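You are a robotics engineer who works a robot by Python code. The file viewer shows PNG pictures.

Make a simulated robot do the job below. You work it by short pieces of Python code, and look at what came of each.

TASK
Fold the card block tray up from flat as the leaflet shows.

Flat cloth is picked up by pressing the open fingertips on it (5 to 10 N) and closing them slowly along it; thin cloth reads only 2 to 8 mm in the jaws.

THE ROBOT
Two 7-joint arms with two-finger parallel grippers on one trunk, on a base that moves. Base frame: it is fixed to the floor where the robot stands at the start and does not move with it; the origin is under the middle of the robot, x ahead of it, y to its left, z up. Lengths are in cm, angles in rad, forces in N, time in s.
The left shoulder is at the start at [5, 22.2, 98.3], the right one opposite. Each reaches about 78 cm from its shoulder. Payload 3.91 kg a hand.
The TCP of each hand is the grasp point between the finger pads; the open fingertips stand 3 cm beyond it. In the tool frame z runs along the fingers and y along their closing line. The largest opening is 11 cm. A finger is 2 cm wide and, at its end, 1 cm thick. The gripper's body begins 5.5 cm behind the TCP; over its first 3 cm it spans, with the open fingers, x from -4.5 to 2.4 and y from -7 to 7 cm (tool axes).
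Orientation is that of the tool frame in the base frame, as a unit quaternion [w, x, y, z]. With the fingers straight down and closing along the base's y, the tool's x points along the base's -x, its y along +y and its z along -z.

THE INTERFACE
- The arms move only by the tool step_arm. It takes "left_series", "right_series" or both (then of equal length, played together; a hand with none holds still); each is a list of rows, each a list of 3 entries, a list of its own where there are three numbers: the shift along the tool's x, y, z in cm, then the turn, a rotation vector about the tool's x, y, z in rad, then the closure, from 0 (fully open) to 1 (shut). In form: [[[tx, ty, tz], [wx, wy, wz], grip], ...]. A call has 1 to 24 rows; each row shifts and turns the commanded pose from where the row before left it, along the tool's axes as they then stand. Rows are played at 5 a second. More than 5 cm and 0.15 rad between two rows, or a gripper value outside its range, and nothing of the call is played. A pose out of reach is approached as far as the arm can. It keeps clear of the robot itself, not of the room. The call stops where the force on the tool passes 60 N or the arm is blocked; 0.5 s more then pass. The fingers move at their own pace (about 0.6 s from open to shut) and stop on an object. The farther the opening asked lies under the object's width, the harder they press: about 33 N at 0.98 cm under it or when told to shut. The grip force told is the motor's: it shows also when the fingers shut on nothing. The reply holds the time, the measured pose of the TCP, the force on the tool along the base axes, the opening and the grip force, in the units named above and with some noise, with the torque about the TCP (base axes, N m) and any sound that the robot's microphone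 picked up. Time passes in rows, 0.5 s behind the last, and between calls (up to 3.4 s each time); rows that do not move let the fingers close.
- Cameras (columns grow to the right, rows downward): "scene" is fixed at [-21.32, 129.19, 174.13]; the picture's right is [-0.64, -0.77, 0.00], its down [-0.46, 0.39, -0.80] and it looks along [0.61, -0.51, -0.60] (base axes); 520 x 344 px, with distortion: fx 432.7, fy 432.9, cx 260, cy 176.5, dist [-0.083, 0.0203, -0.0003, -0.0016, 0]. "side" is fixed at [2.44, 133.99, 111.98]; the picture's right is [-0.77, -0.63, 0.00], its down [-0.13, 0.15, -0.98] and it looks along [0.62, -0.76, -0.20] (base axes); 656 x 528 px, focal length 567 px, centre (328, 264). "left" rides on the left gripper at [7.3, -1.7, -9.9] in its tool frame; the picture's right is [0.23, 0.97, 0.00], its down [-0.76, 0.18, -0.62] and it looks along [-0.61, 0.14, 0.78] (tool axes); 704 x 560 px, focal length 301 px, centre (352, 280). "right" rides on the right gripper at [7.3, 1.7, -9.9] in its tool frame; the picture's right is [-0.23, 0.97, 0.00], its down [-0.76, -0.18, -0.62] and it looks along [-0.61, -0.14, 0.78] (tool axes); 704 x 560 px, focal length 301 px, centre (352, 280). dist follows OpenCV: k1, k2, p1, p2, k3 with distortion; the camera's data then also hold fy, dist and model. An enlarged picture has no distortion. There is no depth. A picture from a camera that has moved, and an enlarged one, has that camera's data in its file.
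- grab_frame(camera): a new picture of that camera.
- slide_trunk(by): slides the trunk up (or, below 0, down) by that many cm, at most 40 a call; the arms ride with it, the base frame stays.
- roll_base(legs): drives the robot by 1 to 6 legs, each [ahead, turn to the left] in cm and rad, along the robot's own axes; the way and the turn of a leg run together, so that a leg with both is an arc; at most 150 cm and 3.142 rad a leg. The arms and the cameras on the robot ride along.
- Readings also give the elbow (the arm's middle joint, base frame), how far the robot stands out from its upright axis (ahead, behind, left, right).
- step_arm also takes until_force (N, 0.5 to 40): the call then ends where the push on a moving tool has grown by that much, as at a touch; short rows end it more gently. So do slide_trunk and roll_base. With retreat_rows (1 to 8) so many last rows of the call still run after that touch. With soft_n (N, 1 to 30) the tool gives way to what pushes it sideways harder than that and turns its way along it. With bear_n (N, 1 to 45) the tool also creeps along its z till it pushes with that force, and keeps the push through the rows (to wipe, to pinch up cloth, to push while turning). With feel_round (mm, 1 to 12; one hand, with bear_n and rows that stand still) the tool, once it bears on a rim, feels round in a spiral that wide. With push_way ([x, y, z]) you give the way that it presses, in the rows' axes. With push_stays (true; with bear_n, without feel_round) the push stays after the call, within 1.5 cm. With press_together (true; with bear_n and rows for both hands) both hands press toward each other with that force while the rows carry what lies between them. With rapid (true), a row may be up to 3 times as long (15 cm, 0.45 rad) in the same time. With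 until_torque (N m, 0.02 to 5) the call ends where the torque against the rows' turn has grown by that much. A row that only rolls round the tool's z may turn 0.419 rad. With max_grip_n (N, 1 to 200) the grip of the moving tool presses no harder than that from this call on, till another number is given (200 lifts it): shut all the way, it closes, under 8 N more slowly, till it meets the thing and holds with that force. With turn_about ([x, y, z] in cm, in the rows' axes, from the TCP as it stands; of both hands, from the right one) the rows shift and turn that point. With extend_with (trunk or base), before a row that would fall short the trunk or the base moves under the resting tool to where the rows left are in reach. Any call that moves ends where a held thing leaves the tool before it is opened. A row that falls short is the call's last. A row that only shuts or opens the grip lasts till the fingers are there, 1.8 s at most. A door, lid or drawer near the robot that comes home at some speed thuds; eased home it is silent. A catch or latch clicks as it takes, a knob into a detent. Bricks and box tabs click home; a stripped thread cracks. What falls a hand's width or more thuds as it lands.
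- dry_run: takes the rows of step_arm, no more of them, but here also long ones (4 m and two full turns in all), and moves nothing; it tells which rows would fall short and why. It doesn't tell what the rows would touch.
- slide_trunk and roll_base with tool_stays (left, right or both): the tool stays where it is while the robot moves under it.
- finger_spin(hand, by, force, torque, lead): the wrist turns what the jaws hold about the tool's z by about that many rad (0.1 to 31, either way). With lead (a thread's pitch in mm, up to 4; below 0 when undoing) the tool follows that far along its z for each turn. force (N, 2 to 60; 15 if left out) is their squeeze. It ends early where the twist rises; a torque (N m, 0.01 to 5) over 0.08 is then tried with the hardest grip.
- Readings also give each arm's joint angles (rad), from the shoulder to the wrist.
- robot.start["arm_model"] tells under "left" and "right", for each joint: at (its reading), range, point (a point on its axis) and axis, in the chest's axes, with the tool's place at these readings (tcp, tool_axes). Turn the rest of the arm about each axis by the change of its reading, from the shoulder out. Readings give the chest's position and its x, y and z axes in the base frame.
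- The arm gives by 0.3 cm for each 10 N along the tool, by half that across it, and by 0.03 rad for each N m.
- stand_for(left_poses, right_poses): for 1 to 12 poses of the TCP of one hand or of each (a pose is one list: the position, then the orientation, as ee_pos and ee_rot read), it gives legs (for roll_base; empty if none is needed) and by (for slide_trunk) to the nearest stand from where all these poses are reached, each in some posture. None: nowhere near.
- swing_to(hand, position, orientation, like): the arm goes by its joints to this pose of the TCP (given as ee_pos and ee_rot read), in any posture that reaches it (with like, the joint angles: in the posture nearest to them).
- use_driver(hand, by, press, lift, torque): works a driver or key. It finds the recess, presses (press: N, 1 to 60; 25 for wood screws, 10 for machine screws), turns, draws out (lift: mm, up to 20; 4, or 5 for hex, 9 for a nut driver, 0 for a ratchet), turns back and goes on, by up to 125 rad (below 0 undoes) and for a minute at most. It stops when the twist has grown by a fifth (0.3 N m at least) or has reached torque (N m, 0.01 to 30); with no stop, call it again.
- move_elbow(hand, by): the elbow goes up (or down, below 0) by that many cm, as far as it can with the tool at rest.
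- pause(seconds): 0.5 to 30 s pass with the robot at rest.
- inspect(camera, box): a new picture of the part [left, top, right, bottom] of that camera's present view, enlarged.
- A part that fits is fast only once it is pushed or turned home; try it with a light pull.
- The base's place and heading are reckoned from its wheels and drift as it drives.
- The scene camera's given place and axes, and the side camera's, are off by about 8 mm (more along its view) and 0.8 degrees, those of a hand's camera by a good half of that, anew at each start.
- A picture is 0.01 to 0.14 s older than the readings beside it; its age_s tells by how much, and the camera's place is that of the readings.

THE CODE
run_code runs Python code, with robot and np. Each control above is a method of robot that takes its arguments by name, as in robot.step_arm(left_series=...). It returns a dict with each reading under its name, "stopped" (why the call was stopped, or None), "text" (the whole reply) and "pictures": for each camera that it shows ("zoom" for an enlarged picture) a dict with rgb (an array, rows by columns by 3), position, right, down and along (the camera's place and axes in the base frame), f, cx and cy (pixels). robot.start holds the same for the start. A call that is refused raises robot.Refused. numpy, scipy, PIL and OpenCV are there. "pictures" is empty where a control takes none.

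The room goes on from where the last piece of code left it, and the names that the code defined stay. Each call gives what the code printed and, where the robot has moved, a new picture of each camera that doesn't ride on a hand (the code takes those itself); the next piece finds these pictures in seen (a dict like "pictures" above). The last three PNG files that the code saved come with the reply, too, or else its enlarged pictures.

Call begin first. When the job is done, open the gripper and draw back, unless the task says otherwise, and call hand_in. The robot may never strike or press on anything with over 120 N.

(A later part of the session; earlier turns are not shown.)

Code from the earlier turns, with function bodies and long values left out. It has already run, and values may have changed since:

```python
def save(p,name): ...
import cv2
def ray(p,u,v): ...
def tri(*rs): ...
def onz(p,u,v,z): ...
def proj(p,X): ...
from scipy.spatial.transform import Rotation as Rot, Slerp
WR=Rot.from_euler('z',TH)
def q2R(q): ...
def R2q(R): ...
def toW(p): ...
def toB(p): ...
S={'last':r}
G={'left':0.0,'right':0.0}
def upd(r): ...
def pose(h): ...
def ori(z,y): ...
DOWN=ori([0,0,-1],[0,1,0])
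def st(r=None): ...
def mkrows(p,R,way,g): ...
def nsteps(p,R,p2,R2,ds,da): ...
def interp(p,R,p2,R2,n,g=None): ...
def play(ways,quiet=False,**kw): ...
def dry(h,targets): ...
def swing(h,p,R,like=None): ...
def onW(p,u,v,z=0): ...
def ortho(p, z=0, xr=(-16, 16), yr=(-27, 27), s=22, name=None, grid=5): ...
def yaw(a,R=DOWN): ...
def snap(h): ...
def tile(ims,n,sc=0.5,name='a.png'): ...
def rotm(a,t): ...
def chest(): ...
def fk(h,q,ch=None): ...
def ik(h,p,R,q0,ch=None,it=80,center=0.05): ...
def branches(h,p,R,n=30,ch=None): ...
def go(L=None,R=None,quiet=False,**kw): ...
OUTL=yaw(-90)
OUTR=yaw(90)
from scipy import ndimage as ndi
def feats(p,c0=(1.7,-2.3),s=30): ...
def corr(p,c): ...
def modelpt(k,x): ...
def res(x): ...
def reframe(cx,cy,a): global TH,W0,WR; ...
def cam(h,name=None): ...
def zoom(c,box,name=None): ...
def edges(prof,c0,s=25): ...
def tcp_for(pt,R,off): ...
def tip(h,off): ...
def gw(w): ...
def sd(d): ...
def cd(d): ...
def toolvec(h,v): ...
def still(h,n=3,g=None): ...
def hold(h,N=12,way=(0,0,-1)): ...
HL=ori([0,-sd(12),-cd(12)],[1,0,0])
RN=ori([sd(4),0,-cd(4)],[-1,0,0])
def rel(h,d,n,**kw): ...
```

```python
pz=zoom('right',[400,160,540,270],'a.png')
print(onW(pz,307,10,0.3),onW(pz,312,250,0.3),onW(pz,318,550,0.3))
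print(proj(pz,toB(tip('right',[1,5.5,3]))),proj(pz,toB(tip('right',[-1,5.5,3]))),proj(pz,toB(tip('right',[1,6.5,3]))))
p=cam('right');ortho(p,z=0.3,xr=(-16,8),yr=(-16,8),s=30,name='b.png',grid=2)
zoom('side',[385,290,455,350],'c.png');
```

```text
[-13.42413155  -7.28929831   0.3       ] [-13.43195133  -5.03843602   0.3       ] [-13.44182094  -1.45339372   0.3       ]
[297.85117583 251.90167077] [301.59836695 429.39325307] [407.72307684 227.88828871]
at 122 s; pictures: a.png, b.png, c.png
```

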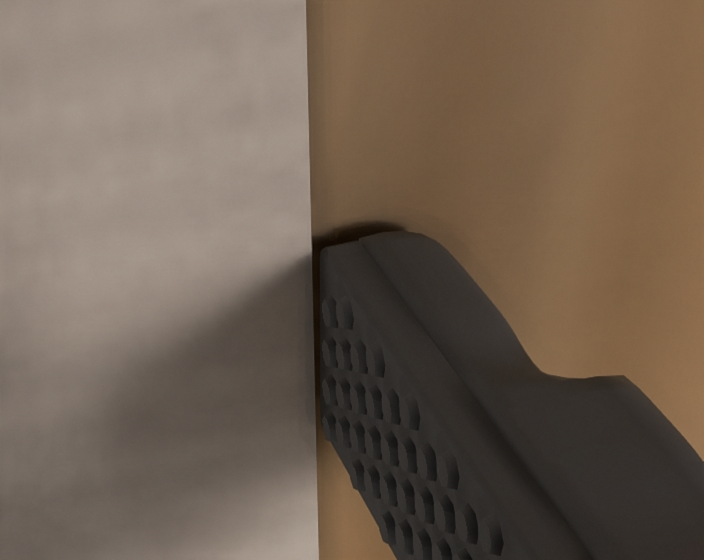

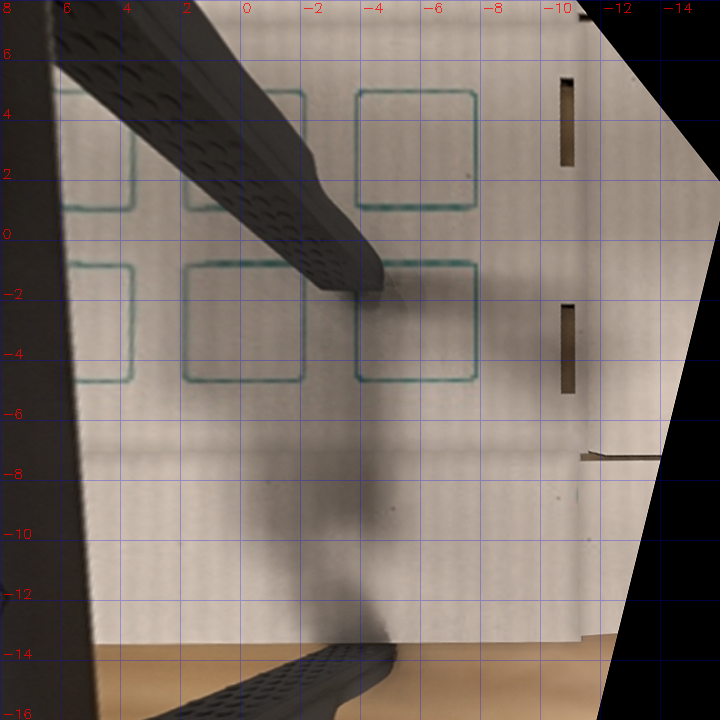

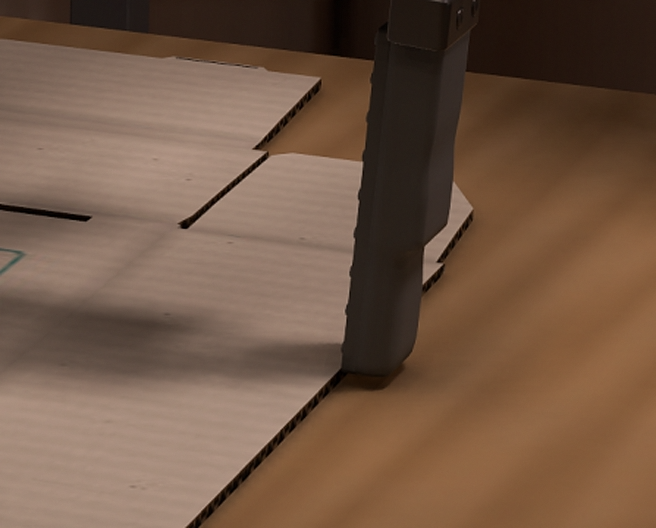

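```python
def F(h):
    r=S['last'];return WR.inv().apply(r.get(h+'_mean force',r[h+'_ft_force']))
def relq(h,d,n=1,hold=0,**kw):
    d=np.array(d,float);R=pose(h)[1]
    row=[[float(v) for v in R.inv().apply(d/n)],[0,0,0],G[h]]
    r=upd(robot.step_arm(**{h+'_series':[row]*n+[[[0,0,0],[0,0,0],G[h]]]*hold},**kw));return r
def log(h,off): print(tip(h,off).round(2),'F',F(h).round(1),'other',F('left' if h=='right' else 'right').round(1),(S['last']['stopped'] or '')[:40])
o=[0,5.5,3]
relq('right',[-0.7,0,0],2,hold=3);log('right',o)
for k in range(8):
    relq('right',[0,0,-0.07],1,hold=3);log('right',o)
    if F('right')[2]>1.5: break
print('in')
for k in range(10):
    relq('right',[0.12,0,0],1,hold=3);log('right',o)
    if F('right')[0]<-5: break
zoom('side',[385,290,455,350],'c.png');
```

```text
[-13.84  -4.01   0.14] F [ 0.2 -0.3 -0.2] other [-1.7  1.7 12.1] 
[-13.85  -4.01   0.13] F [-0.3 -0.   0.2] other [-1.7  1.8 12. ] 
[-13.86  -4.01   0.12] F [ 0.2 -0.4 -0.3] other [-1.5  1.9 12.4] 
[-13.86  -4.     0.12] F [0.2 0.2 0.4] other [-1.2  1.5 12.2] 
[-13.88  -4.01   0.12] F [ 1.4 -0.   1.4] other [-1.3  1.5 12.3] 
[-13.89  -4.01   0.11] F [ 1.5 -0.1  1.4] other [-1.4  1.8 12.1] 
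[-13.87  -4.01   0.1 ] F [-0.4  0.2  3.2] other [-1.4  1.4 12.2] 
in
[-13.88  -4.02   0.12] F [-0.5  0.   3.8] other [-1.3  1.4 12. ] 
[-13.81  -3.97   0.03] F [-2.7  0.2  4. ] other [-0.6  1.4 11.9] 
[-13.8   -3.94   0.11] F [-4.  -0.4  4.6] other [-0.7  1.5 11.3] 
[-13.8   -3.94   0.11] F [-4.6  0.4  4.9] other [-0.7  1.4 11.4] 
[-13.56  -4.01  -0.04] F [-4.8  0.3  5.2] other [-0.3  1.3 10.9] 
[-13.54  -4.    -0.04] F [-4.9  0.1  5.1] other [-0.6  1.4 11.3] 
[-13.33  -4.06   0.02] F [-4.6  0.1  5.6] other [-0.5  1.4 11.4] 
[-13.23  -3.99   0.09] F [-5.8 -0.7  5.8] other [ 0.   1.4 11.4]
at 136 s; pictures: scene, side, c.png
```

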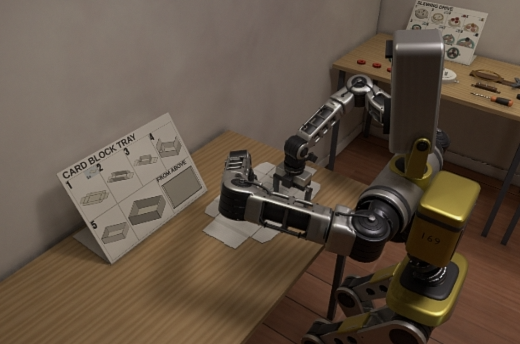

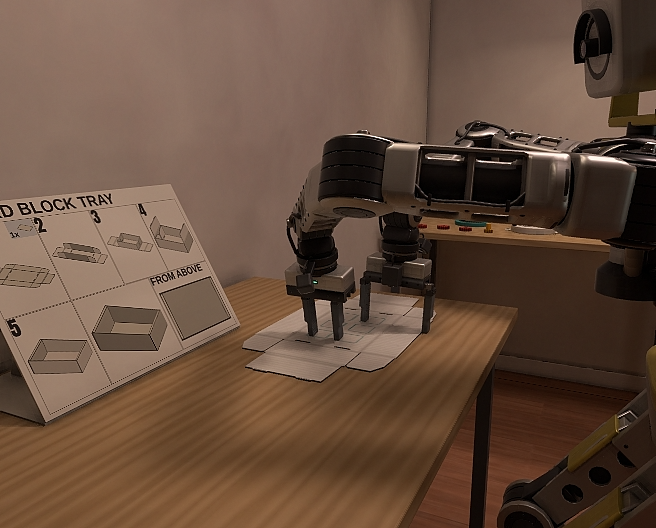

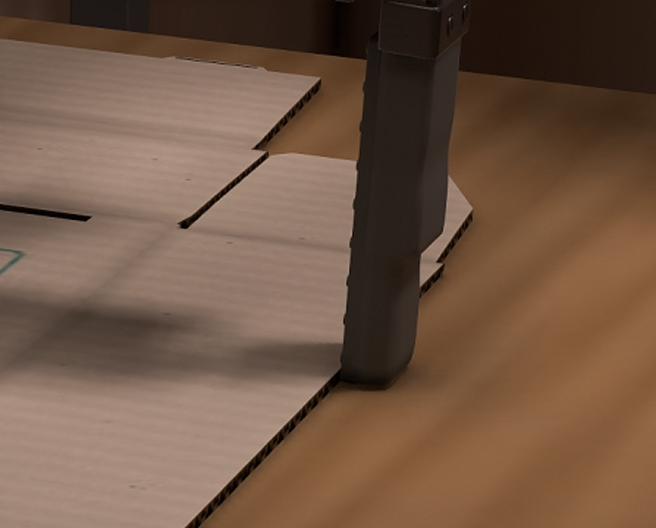

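```python
for k in range(12):
    dx=float(np.clip((5+F('right')[0])/40,-0.03,0.12))+0.02
    relq('right',[dx,0,0.12],1,hold=3);log('right',o)
zoom('side',[365,270,455,370],'c.png');cam('right','a.png');
```

```text
[-13.22  -4.     0.09] F [-5.3 -0.1  3.6] other [-0.6  1.2 11.4] 
[-1.322e+01 -4.160e+00  1.000e-02] F [-4.6 -0.9  1.7] other [-0.6  1.5 11.6] 
[-13.11  -4.07   0.07] F [-4.  -0.8 -0.4] other [ 0.1  1.5 11.5] 
[-12.97  -4.21   0.21] F [-4.5 -2.2 -0.6] other [ 0.4  1.5 11.1] 
[-13.02  -4.09   0.23] F [-4.3 -1.9 -1.2] other [ 0.7  1.7 11.6] 
[-13.07  -4.06   0.43] F [-4.2 -1.8 -0.9] other [ 0.9  1.3 11.3] 
[-12.72  -3.93   0.63] F [-0.1  0.2  0.1] other [ 0.5  1.3 12.6] 
[-12.46  -3.91   0.7 ] F [-0.2 -0.   0.4] other [ 0.8  1.  11.9] 
[-12.4   -3.81   0.79] F [0.1 0.1 0.1] other [ 1.   1.2 11.9] 
[-12.29  -3.89   0.97] F [-0.5  0.2  0.2] other [ 0.7  1.8 11.8] 
[-12.17  -4.1    1.15] F [ 0.3 -0.  -0.1] other [ 0.5  1.3 12.2] 
[-12.06  -3.94   1.32] F [-0.1  0.1  0.2] other [ 0.8  1.  11.6]
at 147 s; pictures: scene, side, c.png, a.png
```

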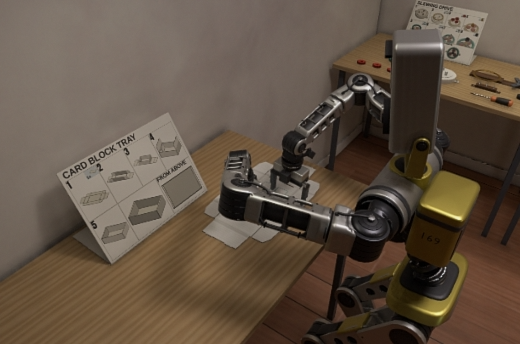

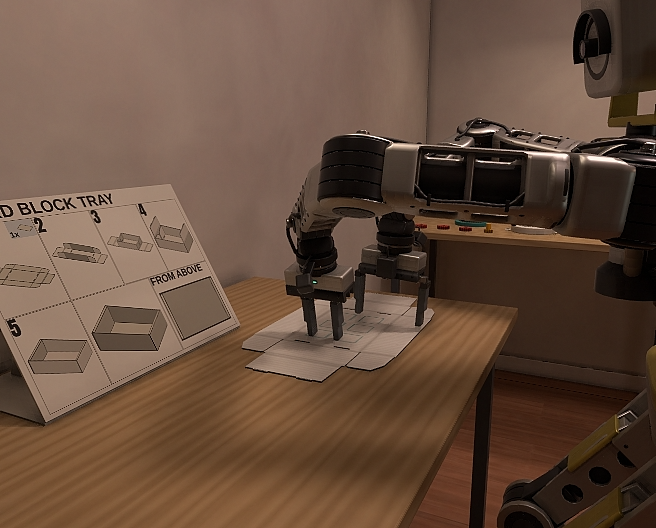

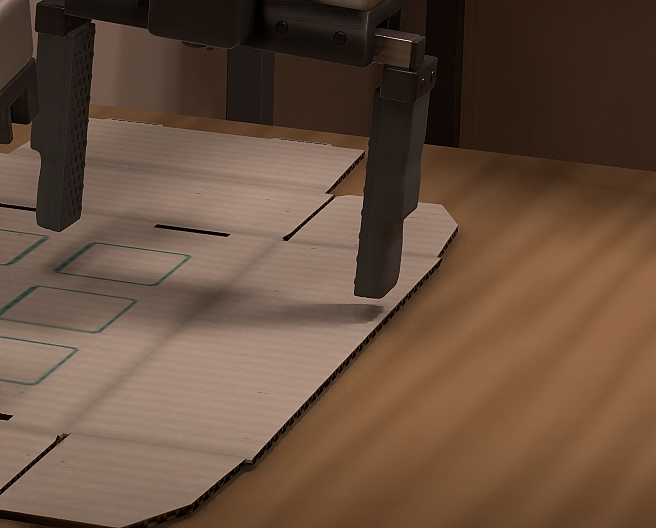

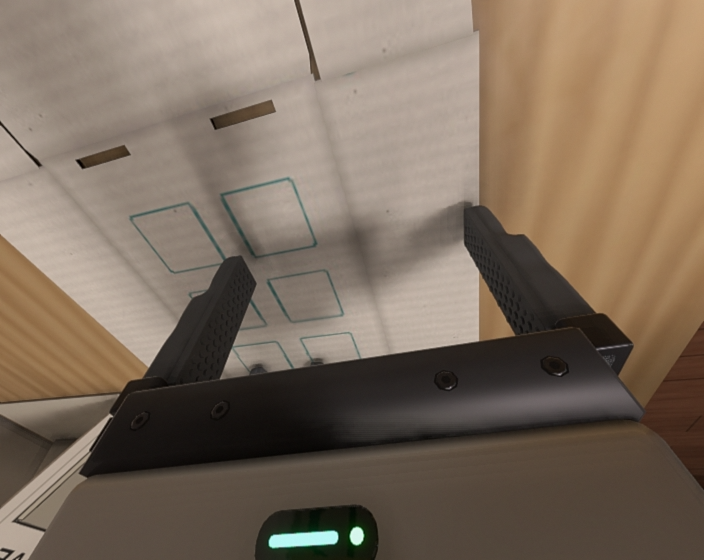

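```python
zoom('side',[330,295,440,380],'a.png')
p=cam('right');ortho(p,z=0.3,xr=(-16,8),yr=(-16,8),s=30,name='b.png',grid=2)
p=cam('left');ortho(p,z=0.3,xr=(-16,10),yr=(-6,18),s=30,name='c.png',grid=2);
```

```text
at 147 s; pictures: a.png, b.png, c.png
```

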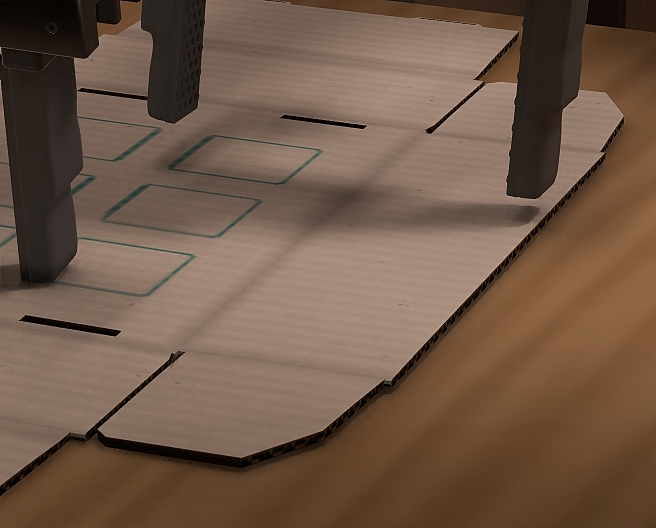

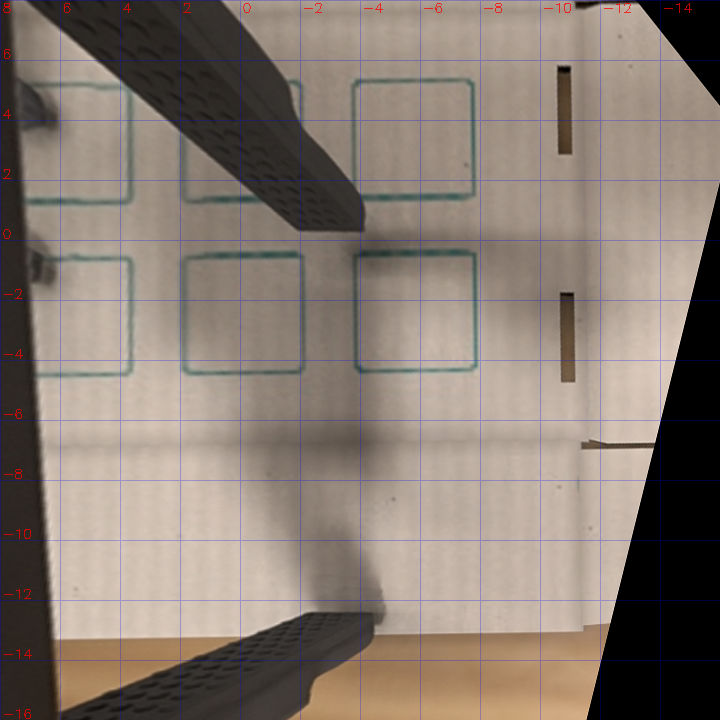

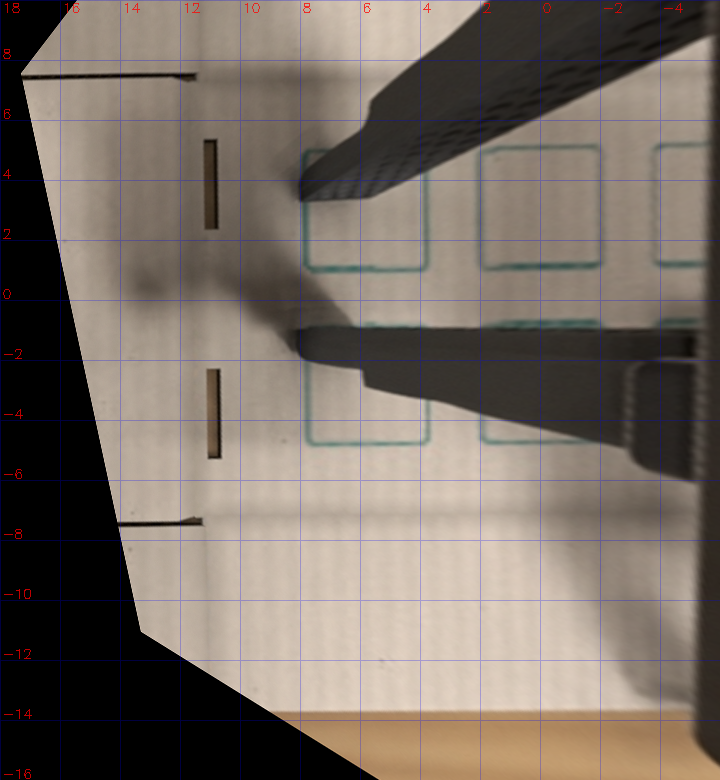

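```python
hold('left',22)
RN=ori([sd(3),0,-cd(3)],[-1,0.018,0])
go(R=(tcp_for([-14.0,-2.5,1.3],RN,o),RN),ds=1,quiet=True)
go(R=(tcp_for([-13.9,-2.5,0.6],RN,o),RN),ds=0.5,quiet=True)
relq('right',[0,0,-0.9],12,until_force=2);log('right',o)
relq('right',[0,0,0.06],1,hold=2);log('right',o)
relq('right',[1.2,0,0],15,until_force=3);log('right',o)
zoom('side',[365,280,455,370],'c.png');
```

```text
L p [1.18 7.72 3.45] z [ 0.   -0.21 -0.98] y [ 1. -0.  0.] F [ 0.1  1.6 21.2] w 3.97 0.0 el [-16.  33.  30.]
R p [-6.81 -3.94  4.7 ] z [ 0.07 -0.   -1.  ] y [-1.   -0.   -0.07] F [-0.7 -1.   1. ] w 11.01 0.1 el [-16. -29.  34.]
t 147.6 stopped None ["left joints allow a turn about the tool's z of: [2.269, -4.014]"]
[-13.84  -2.4   -0.02] F [-1.   0.   0.9] other [-0.2  1.8 20. ] stopped in row 10 (right hand): the forc
[-13.86  -2.37   0.24] F [-0.3  0.   0.3] other [-0.6  2.6 20.6] 
[-13.02  -2.37   0.31] F [-0.8 -1.1 -0.1] other [-1.4  2.4 22.7] stopped in row 15 (right hand): the forc
at 156 s; pictures: scene, side, c.png
```

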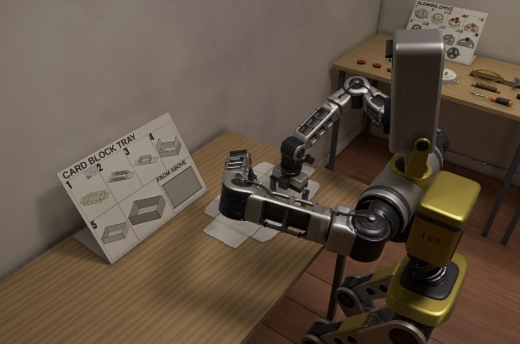

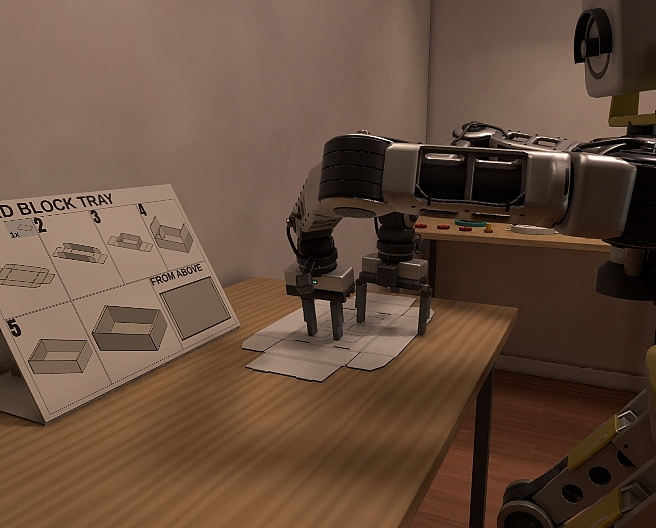

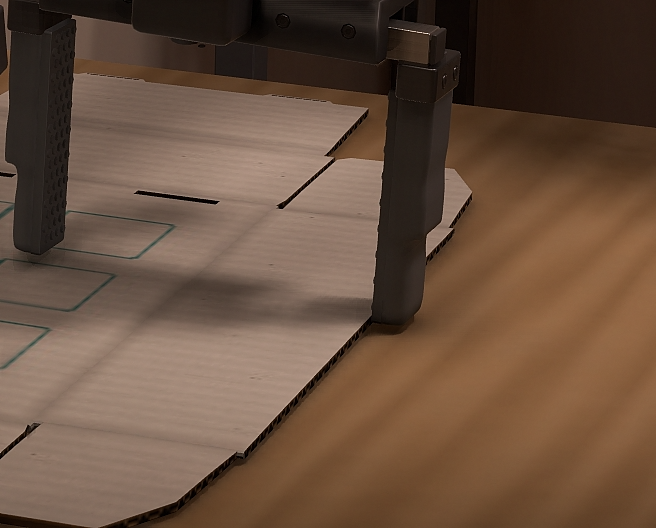

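```python
relq('right',[-0.3,0,0],1,hold=1);log('right',o)
for k in range(10):
    relq('right',[0,0,-0.1],1,hold=2)
    if F('right')[2]>1.5: break
log('right',o)
upd(robot.step_arm(**still('right',3),bear_n=6,push_way=toolvec('right',[1,0,0])));log('right',o)
def arc_rows(h,pts):
    R=pose(h)[1];return [[[float(v) for v in R.inv().apply(np.array(b)-np.array(a))],[0,0,0],G[h]] for a,b in zip(pts[:-1],pts[1:])]
pts=[[6.4*(1-cd(t)),0,6.4*sd(t)] for t in np.linspace(0,30,9)]
upd(robot.step_arm(right_series=arc_rows('right',pts),bear_n=4,push_way=toolvec('right',[1,0,0])));log('right',o);st()
zoom('side',[345,260,455,380],'c.png');cam('right','a.png');
```

```text
[-13.36  -2.42   0.35] F [-0.2  0.9 -0.2] other [-2.1  1.8 22.5] 
[-13.34  -2.34  -0.  ] F [ 0.8 -0.2  1.7] other [-1.   2.  22.8] 
[-13.17  -2.42   0.04] F [-1.6 -0.2  1.1] other [-0.9  2.5 22.9] 
[-11.68  -2.35   3.3 ] F [ 0.5 -0.  -0.4] other [-0.5  3.1 22.6] 
L p [1.2  7.71 3.45] z [ 0.   -0.21 -0.98] y [ 1. -0.  0.] F [-0.5  3.1 22.6] w 3.97 0.1 el [-16.  33.  30.]
R p [-6.32 -2.44  6.54] z [ 0.04  0.01 -1.  ] y [-1.    0.01 -0.04] F [ 0.5 -0.  -0.4] w 11.0 0.1 el [-16. -29.  34.]
t 160.7 stopped None ["right joints allow a turn about the tool's z of: [3.491, -2.793]"]
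at 161 s; pictures: scene, side, c.png, a.png
```

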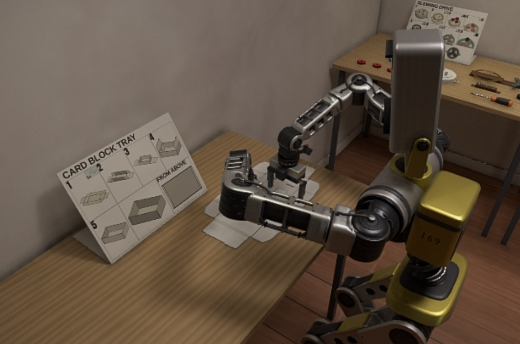

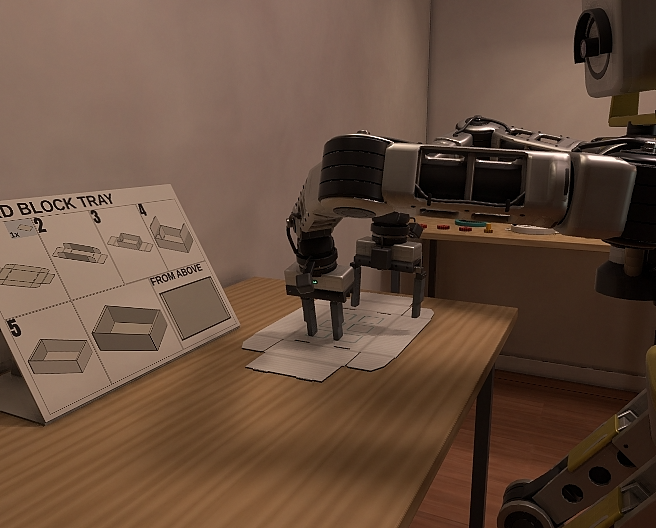

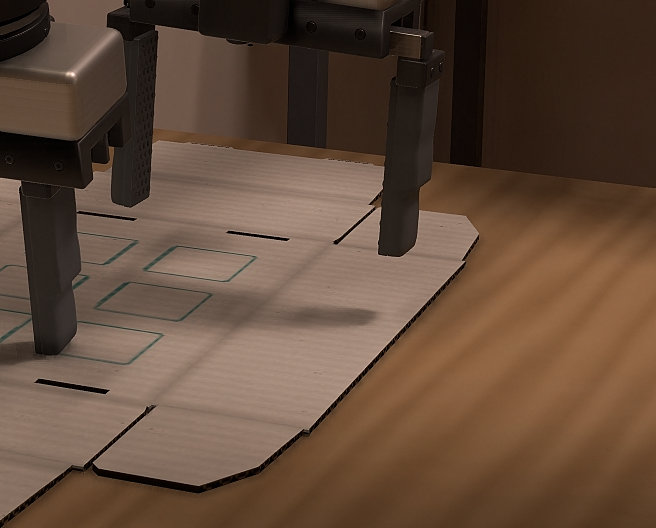

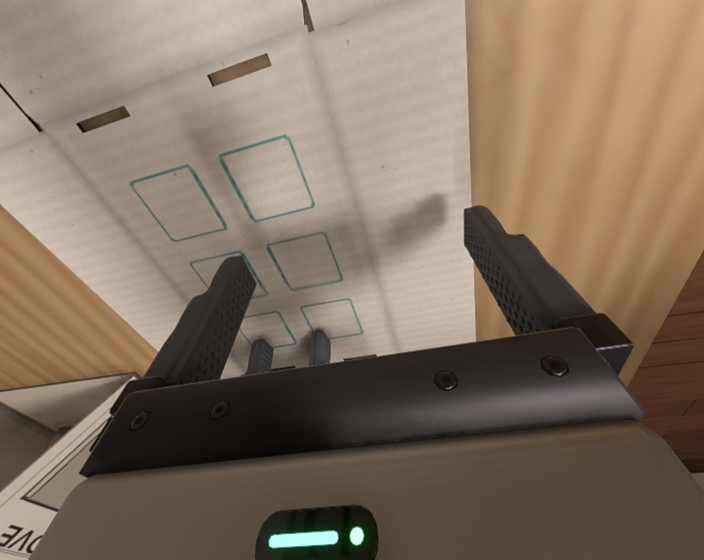

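```python
def setdown(h,o,fz=1.5):
    for k in range(14):
        relq(h,[0,0,-0.1],1,hold=2)
        if F(h)[2]>fz: break
    log(h,o)
def pushin(h,o,d,N=7,step=0.12,n=16):
    d=np.array(d,float)
    for k in range(n):
        relq(h,d*step+[0,0,0.03*(F(h)[2]>3.5)-0.04*(F(h)[2]<0.7)],1,hold=2);log(h,o)
        if -F(h)@d>N: break
go(R=(tcp_for([-13.9,-2.5,2.0],RN,o),RN),ds=1,quiet=True)
go(R=(tcp_for([-13.7,-2.5,0.5],RN,o),RN),ds=0.5,quiet=True)
setdown('right',o);pushin('right',o,[1,0,0],7)
pts=[[6.4*(1-cd(t))+0.1*6.4*sd(t),0,6.4*sd(t)] for t in np.linspace(0,14,6)]
upd(robot.step_arm(right_series=arc_rows('right',pts)));log('right',o)
zoom('side',[345,260,455,380],'c.png');cam('right','a.png');
```

```text
[-13.63  -2.37   0.16] F [1.3 0.6 2.9] other [-1.   2.4 22.9] 
[-13.62  -2.35   0.16] F [-0.4  0.9  2.6] other [-0.2  2.1 22.9] 
[-13.7   -2.44   0.03] F [-3.   0.9  3.2] other [-0.7  2.  22.5] 
[-13.57  -2.43   0.09] F [-3.4  0.1  3.9] other [-0.2  2.4 22.3] 
[-13.29  -2.4    0.13] F [-2.4  0.2  2.4] other [-0.7  2.3 22.1] 
[-13.23  -2.49   0.08] F [-1.8 -0.7  1.9] other [-0.6  2.2 22.6] 
[-13.    -2.46   0.07] F [-1.8 -0.   0.6] other [-0.6  2.4 22.9] 
[-13.    -2.47   0.06] F [-2.9 -0.7  2.2] other [-0.9  2.5 21.6] 
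[-12.96  -2.55   0.16] F [-5.9 -0.6  3.3] other [-0.3  2.3 22.2] 
[-12.94  -2.56   0.17] F [-8.3 -0.8  2.6] other [ 0.2  2.4 22. ] 
[-12.35  -2.51   1.4 ] F [0.7 0.  0.3] other [ 0.9  1.2 21.8]
at 175 s; pictures: scene, side, c.png, a.png
```

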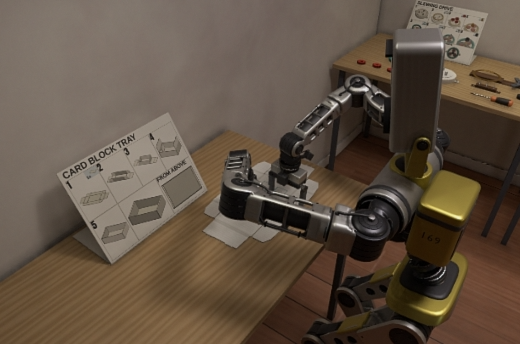

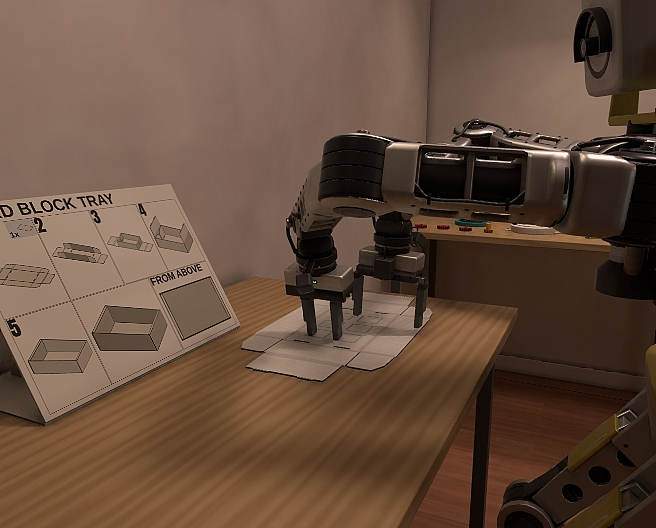

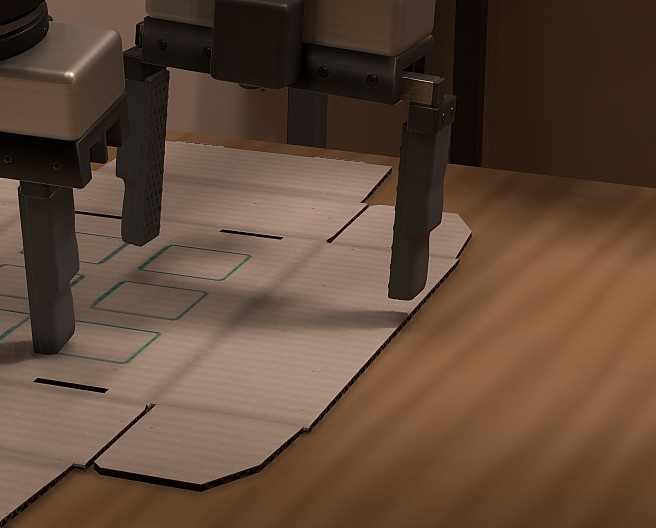

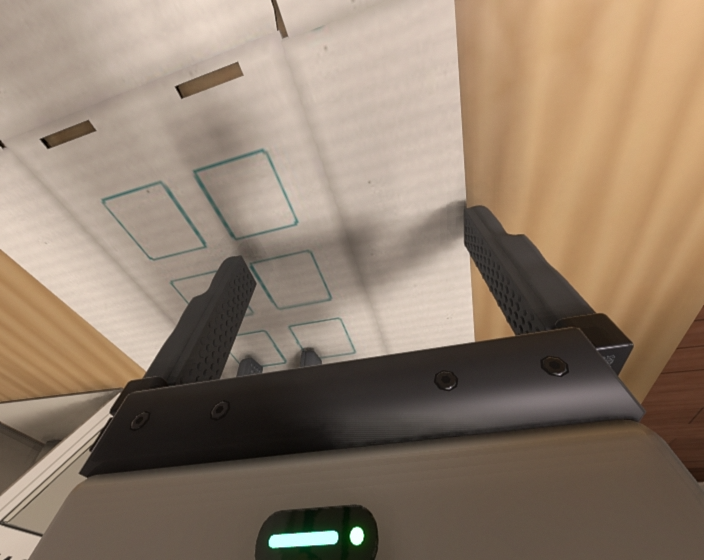

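```python
go(L=(pose('left')[0]+[0,0,5],None),R=(pose('right')[0]+[0,0,5],None),ds=1.5,quiet=True)
go(L=([0,20,16],OUTL,0),R=([-12,-16,18],OUTR,0),quiet=True)
upd(robot.roll_base(legs=[[-9,0]]))
go(L=([-4,20,18],OUTL,0),R=([-12,-8,22],OUTR,0),hold=2)
pr=cam('right','a.png');ortho(pr,z=0,xr=(-32,18),yr=(-34,26),s=16,name='b.png')
pl=cam('left');ortho(pl,z=0,xr=(-32,24),yr=(-28,32),s=16,name='c.png');print(toW(S['last']['chest position']))
```

```text
!! off target
L p [1.04 7.55 7.16] z [ 0.   -0.21 -0.98] y [ 1. -0.  0.] F [ 0.1 -0.   0. ] w 3.96 0.0 el [-16.  34.  32.]
R p [-7.07 -2.48  9.62] z [ 0.05 -0.   -1.  ] y [-1.    0.01 -0.05] F [ 0.9  0.7 -0.5] w 10.99 0.0 el [-16. -29.  36.]
t 176.9 stopped None ["left joints allow a turn about the tool's z of: [2.269, -4.014]", "right joints allow a turn about the tool's z of: [3.491, -2.793]"]
L p [-4.09 20.16 18.08] z [ 0. -0. -1.] y [ 1. -0.  0.] F [0.  0.1 0.3] w 10.99 0.0 el [-28.  36.  37.]
R p [-11.87  -8.14  21.81] z [-0. -0. -1.] y [-1.  0.  0.] F [-0.7  0.6  1. ] w 10.99 0.1 el [-28. -32.  40.]
t 182.1 stopped None ["left joints allow a turn about the tool's z of: [2.094, -4.014]", "right joints allow a turn about the tool's z of: [3.84, -2.443]"]
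[-58.08672244   1.75374249  28.18      ]
at 182 s; pictures: scene, side, a.png, b.png, c.png
```

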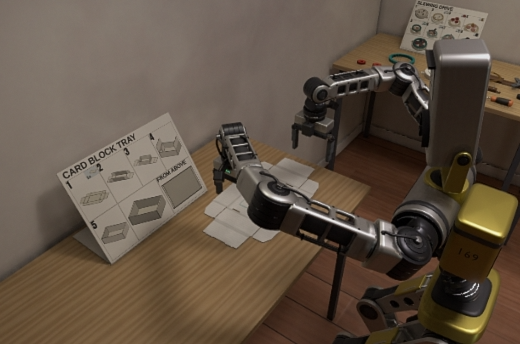

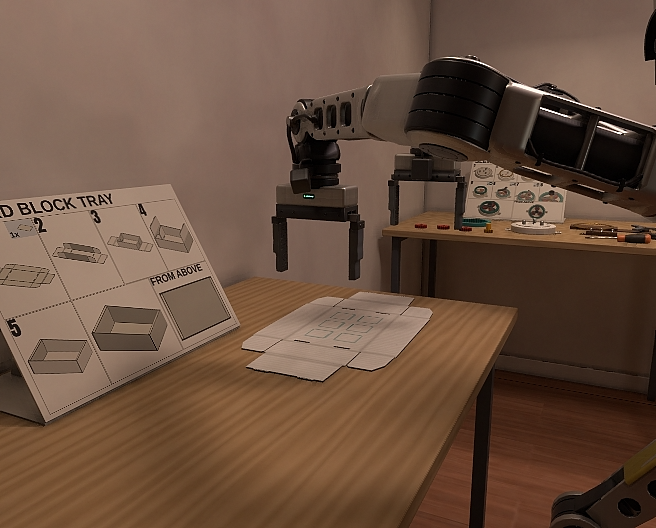

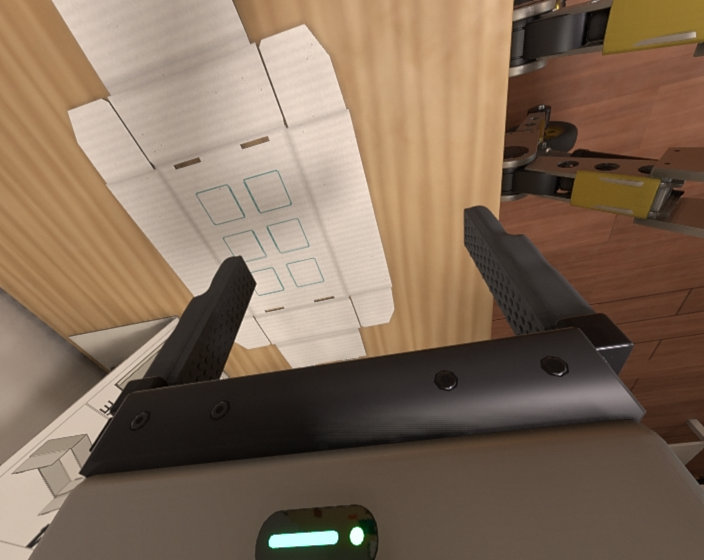

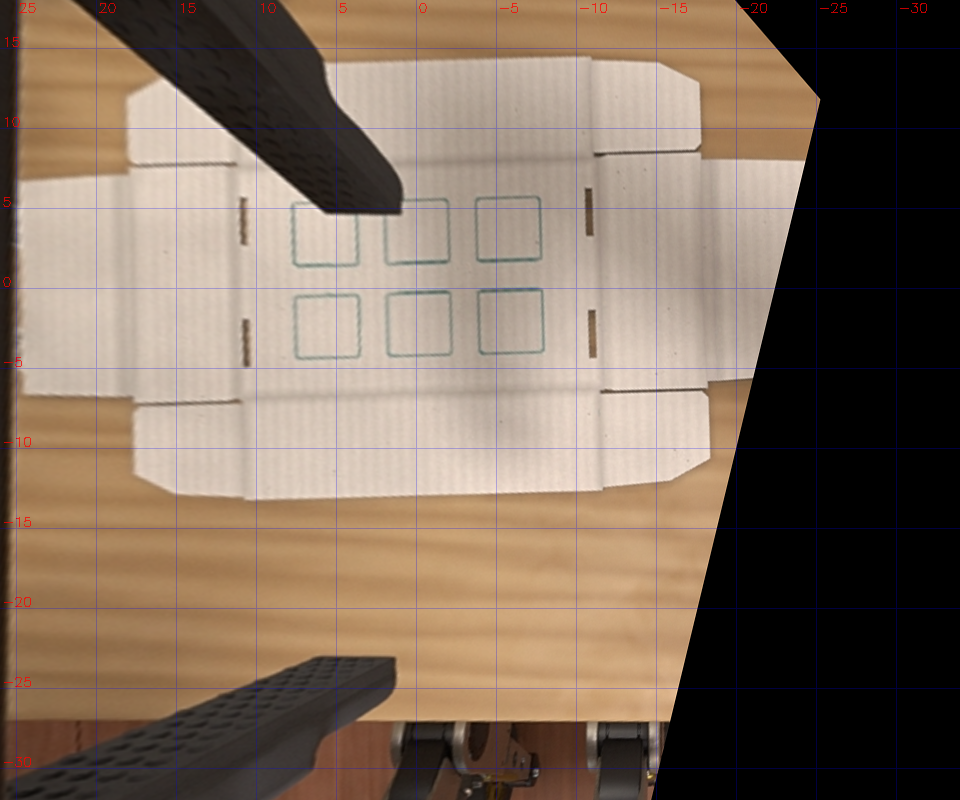

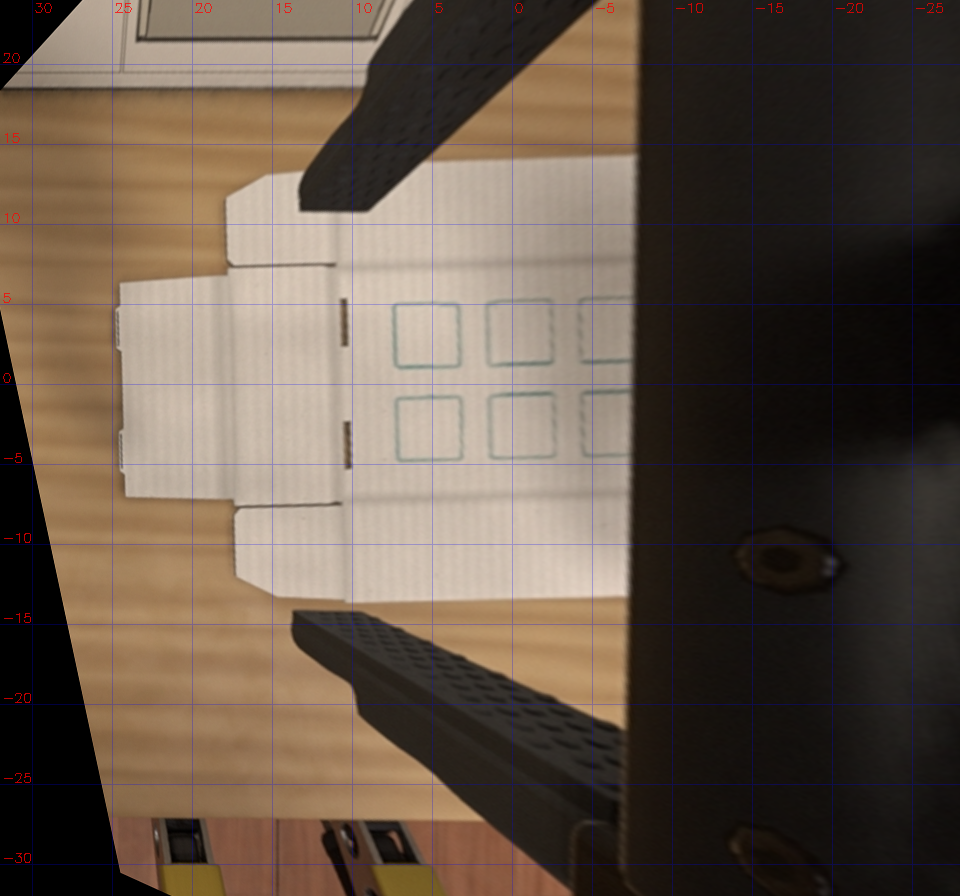

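```python
go(R=([-24,-22,18],OUTR),quiet=True)
HL2=Rot.from_euler('z',0.033)*HL
go(L=(tcp_for([1.2,6.5,4],HL2,[0,0,3]),HL2,gw(5)),hold=1,quiet=True)
go(L=(tcp_for([1.2,6.5,0.8],HL2,[0,0,3]),HL2),ds=1,hold=1,quiet=True)
upd(robot.step_arm(**still('left',8),bear_n=7,push_way=toolvec('left',[0,0,-1])));st()
p,R=pose('left')
play({'left':interp(p,R,p+[-17,0,0],Rot.from_euler('z',-0.033)*R,17)},bear_n=7,push_way=toolvec('left',[0,0,-1]))
go(R=([-24,-10,18],OUTR),hold=2,quiet=True)
pr=cam('right','a.png');ortho(pr,z=0.3,xr=(-36,4),yr=(-24,26),s=18,name='b.png');
```

```text
L p [0.94 6.92 3.36] z [ 0.01 -0.21 -0.98] y [1.   0.04 0.  ] F [-1.2  0.9  7.4] w 5.05 0.7 el [-24.  25.  28.]
R p [-24.13 -21.9   18.08] z [-0. -0. -1.] y [-1.  0.  0.] F [-0.   0.4 -0.4] w 10.99 0.1 el [-40. -46.  36.]
t 189.4 stopped None ["left joints allow a turn about the tool's z of: [1.92, -4.189]"]
L p [-15.8    6.83   3.47] z [ 0.01 -0.21 -0.98] y [1.   0.01 0.01] F [2.9 1.  6.2] w 5.01 0.1 el [-27.  36.  31.]
R p [-24.11 -21.9   18.09] z [-0. -0. -1.] y [-1.  0.  0.] F [ 0.5  1.1 -0.1] w 10.99 0.1 el [-40. -46.  36.]
t 193.3 stopped None ["left joints allow a turn about the tool's z of: [2.618, -3.665]"]
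at 195 s; pictures: scene, side, a.png, b.png
```

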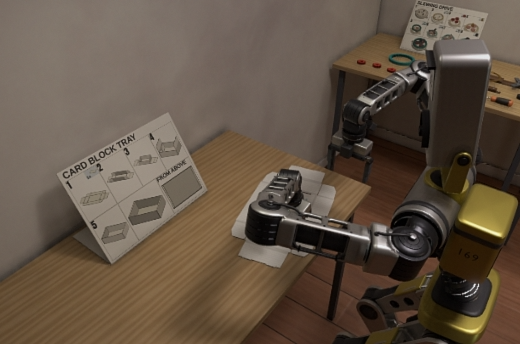

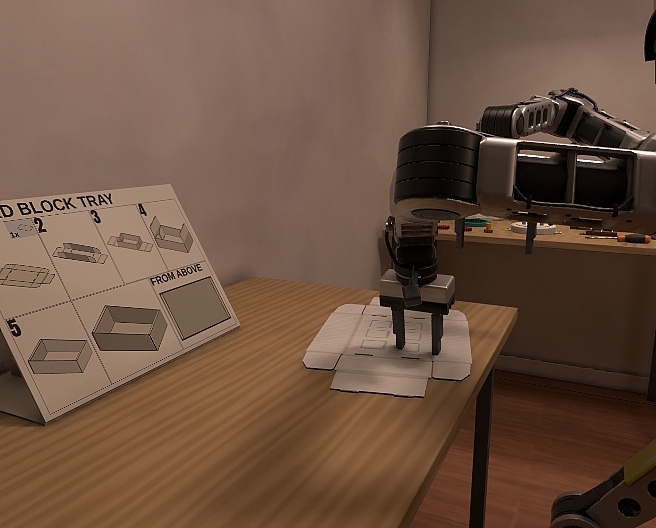

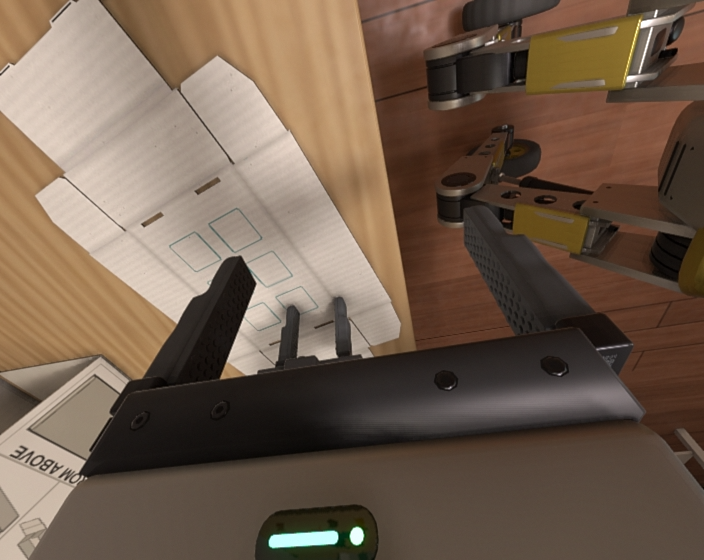

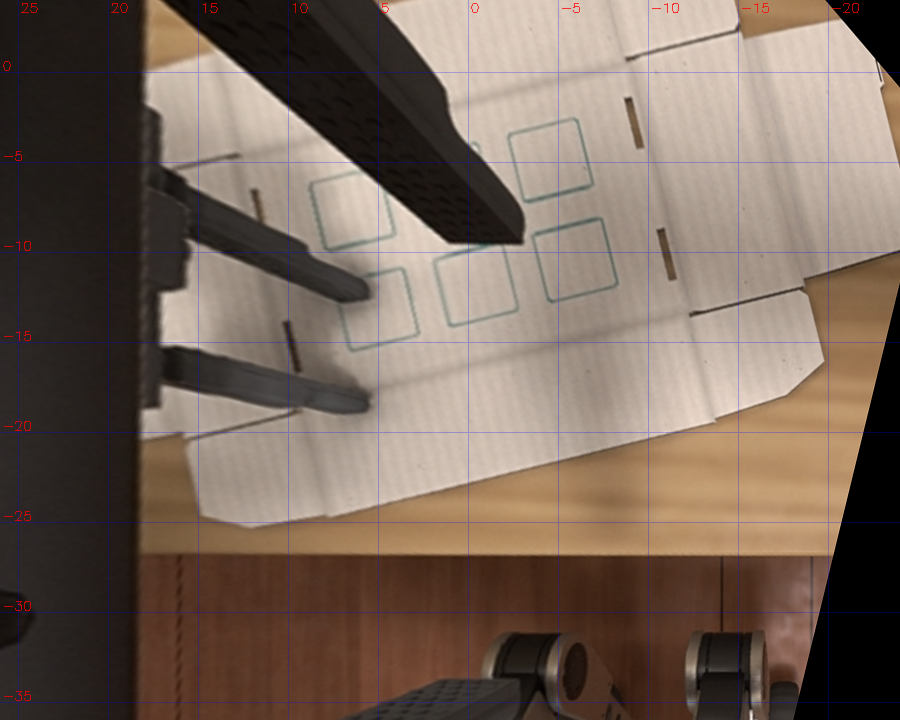

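```python
from scipy.optimize import minimize
_t=np.linspace(-1.7,1.7,9);_sq=np.concatenate([np.c_[_t,0*_t+s*1.98] for s in(-1,1)]+[np.c_[0*_t+s*1.98,_t] for s in(-1,1)])
SQ=np.concatenate([_sq+[dx,dy] for dx in(-2.9,2.9) for dy in(-5.7,0,5.7)])
def locate(ps,guess,z=0.3,dp=3,da=0.3,show=None):
    if isinstance(ps,dict): ps=[ps]
    s=20;xr=(guess[0]-15,guess[0]+15);yr=(guess[1]-15,guess[1]+15);gs=0
    for p in ps:
        im=ortho(p,z=z,xr=xr,yr=yr,s=s,grid=0).astype(np.float32)+1
        g=(im[...,1]-im[...,0])/(ndi.gaussian_filter(im[...,1],5)+10)
        g=g-cv2.medianBlur(np.clip(g*400+160,0,255).astype(np.uint8),21).astype(np.float32)/400+0.4
        gs=gs+np.clip(g,0,0.15)*(ndi.minimum_filter(ndi.gaussian_filter(im[...,2],2),9)>55)
    def sc(v,g):
        c,sn=np.cos(v[2]),np.sin(v[2]);X=v[0]+c*SQ[:,0]-sn*SQ[:,1];Y=v[1]+sn*SQ[:,0]+c*SQ[:,1]
        return -ndi.map_coordinates(g,[(xr[1]-X)*s,(yr[1]-Y)*s],order=1).mean()
    g1=ndi.gaussian_filter(gs,4);g2=ndi.gaussian_filter(gs,1.5)
    best=min(((sc(v,g1),v) for v in[(guess[0]+a,guess[1]+b,guess[2]+c) for a in np.arange(-dp,dp+.01,.3) for b in np.arange(-dp,dp+.01,.3) for c in np.arange(-da,da+.001,.04)]))[1]
    v=np.array(best)
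    for g in(g1,g2): v=minimize(sc,v,args=(g,),method='Nelder-Mead',options=dict(initial_simplex=v+np.vstack([np.zeros(3),np.diag([.1,.1,.015])]),xatol=1e-3,fatol=1e-6)).x
    print('blank at',v.round(3),'score',round(-sc(v,g2),3));return v
B=locate(pr,(-8.9,0,0.24))
def bl(pt,B_=None):
    b=B if B_ is None else B_;c,s=np.cos(b[2]),np.sin(b[2]);return np.array([b[0]+c*pt[0]-s*pt[1],b[1]+s*pt[0]+c*pt[1],pt[2]])
def blR(R): return Rot.from_euler('z',B[2])*R
go(L=(pose('left')[0]+[0,3,9],None),ds=1.5,quiet=True)
go(R=([-22,-24,18],OUTR),quiet=True)
Q=blR(DOWN)
go(L=(bl([15,0,7]),Q,0),hold=1)
go(L=(bl([15.2,0,3.6]),Q,0),hold=1,ds=1)
cam('left','a.png');
```

```text
blank at [-9.004  0.273  0.24 ] score 0.037
L p [2.44 4.64 7.53] z [ 0.02 -0.02 -1.  ] y [ 0.02  1.   -0.02] F [ 0.1 -0.4  0.3] w 10.99 0.2 el [-25.  15.  27.]
R p [-22.14 -24.03  17.83] z [-0. -0. -1.] y [-1. -0.  0.] F [ 0.3  0.4 -0.2] w 10.99 0.1 el [-40. -46.  35.]
t 202.1 stopped None ['left hand out of reach, approached as far as the arm can: row 14 (row 14: the arm is stretched; short by 0.5 cm and 0.035 rad)', "left joints allow a turn about the tool's z of: [3.316, -2.618]"]
L p [2.26 4.69 7.47] z [ 0.02 -0.02 -1.  ] y [ 0.02  1.   -0.02] F [-0.8 -0.2  0.4] w 10.99 0.0 el [-25.  15.  28.]
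R p [-22.12 -24.02  17.87] z [-0. -0. -1.] y [-1. -0.  0.] F [0.6 0.6 0.8] w 10.99 0.0 el [-40. -46.  35.]
t 202.9 stopped None ['left hand out of reach, approached as far as the arm can: row 1 (row 1: the arm is stretched; short by 0.9 cm and 0.035 rad)', "left joints allow a turn about the tool's z of: [3.316, -2.618]"]
at 203 s; pictures: scene, side, a.png
```

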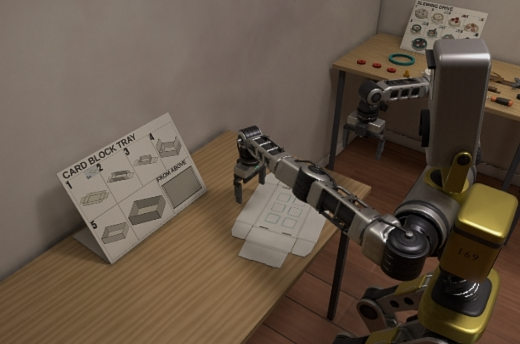

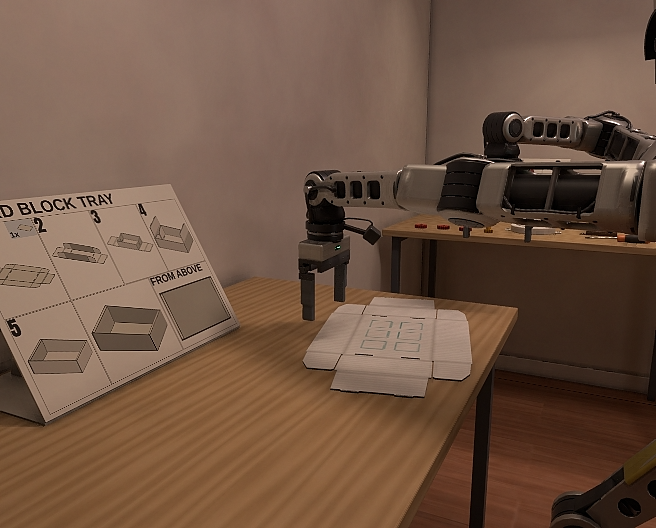

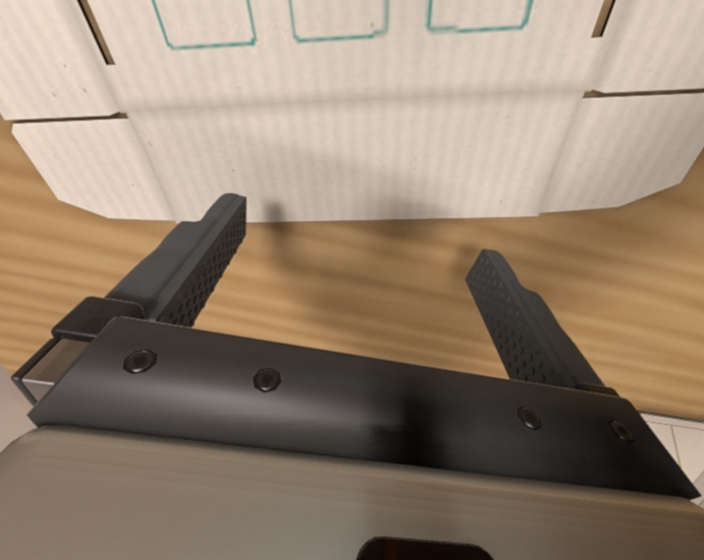

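```python
QT=ori([sd(18),0,-cd(18)],[0,1,0]);ol=[1,0,3]
go(L=([-2,4,9],QT),quiet=True)
Q=Rot.from_euler('z',0.15)*QT
go(L=(tcp_for([5.8,0.5,3],Q,ol),Q),hold=1)
go(L=(tcp_for([5.8,0.5,0.5],Q,ol),Q),hold=1,ds=1)
print(tip('left',[1,6,3]),tip('left',[1,-6,3]))
cam('left','a.png');
```

```text
L p [5.48 0.53 6.32] z [ 0.3   0.04 -0.95] y [-0.14  0.99 -0.  ] F [ 0.1 -0.2 -0.9] w 10.99 0.0 el [-26.  12.  27.]
R p [-22.14 -24.    17.85] z [-0. -0. -1.] y [-1. -0.  0.] F [ 0.8  0.5 -0.2] w 10.99 0.1 el [-40. -47.  35.]
t 205.7 stopped None ['left hand out of reach, approached as far as the arm can: row 4 (row 4: the arm is stretched; short by 0.4 cm and 0.0 rad)', "left joints allow a turn about the tool's z of: [3.665, -2.269]"]
L p [5.42 0.8  5.44] z [ 0.31  0.05 -0.95] y [-0.14  0.99  0.  ] F [ 0.3 -0.3 -0.7] w 10.99 0.0 el [-27.  12.  26.]
R p [-22.12 -24.    17.85] z [-0. -0. -1.] y [-1. -0.  0.] F [ 0.6 -0.2 -0.5] w 10.99 0.1 el [-40. -46.  36.]
t 206.3 stopped None ['left hand out of reach, approached as far as the arm can: row 2 (row 2: joint 2 at its end (1 is at the shoulder); short by 0.9 cm and 0.0 rad)', "left joints allow a turn about the tool's z of: [3.665, -2.269]"]
[4.56634606 6.74696057 2.29221344] [ 6.25196255 -5.13402674  2.26327285]
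at 206 s; pictures: scene, side, a.png
```

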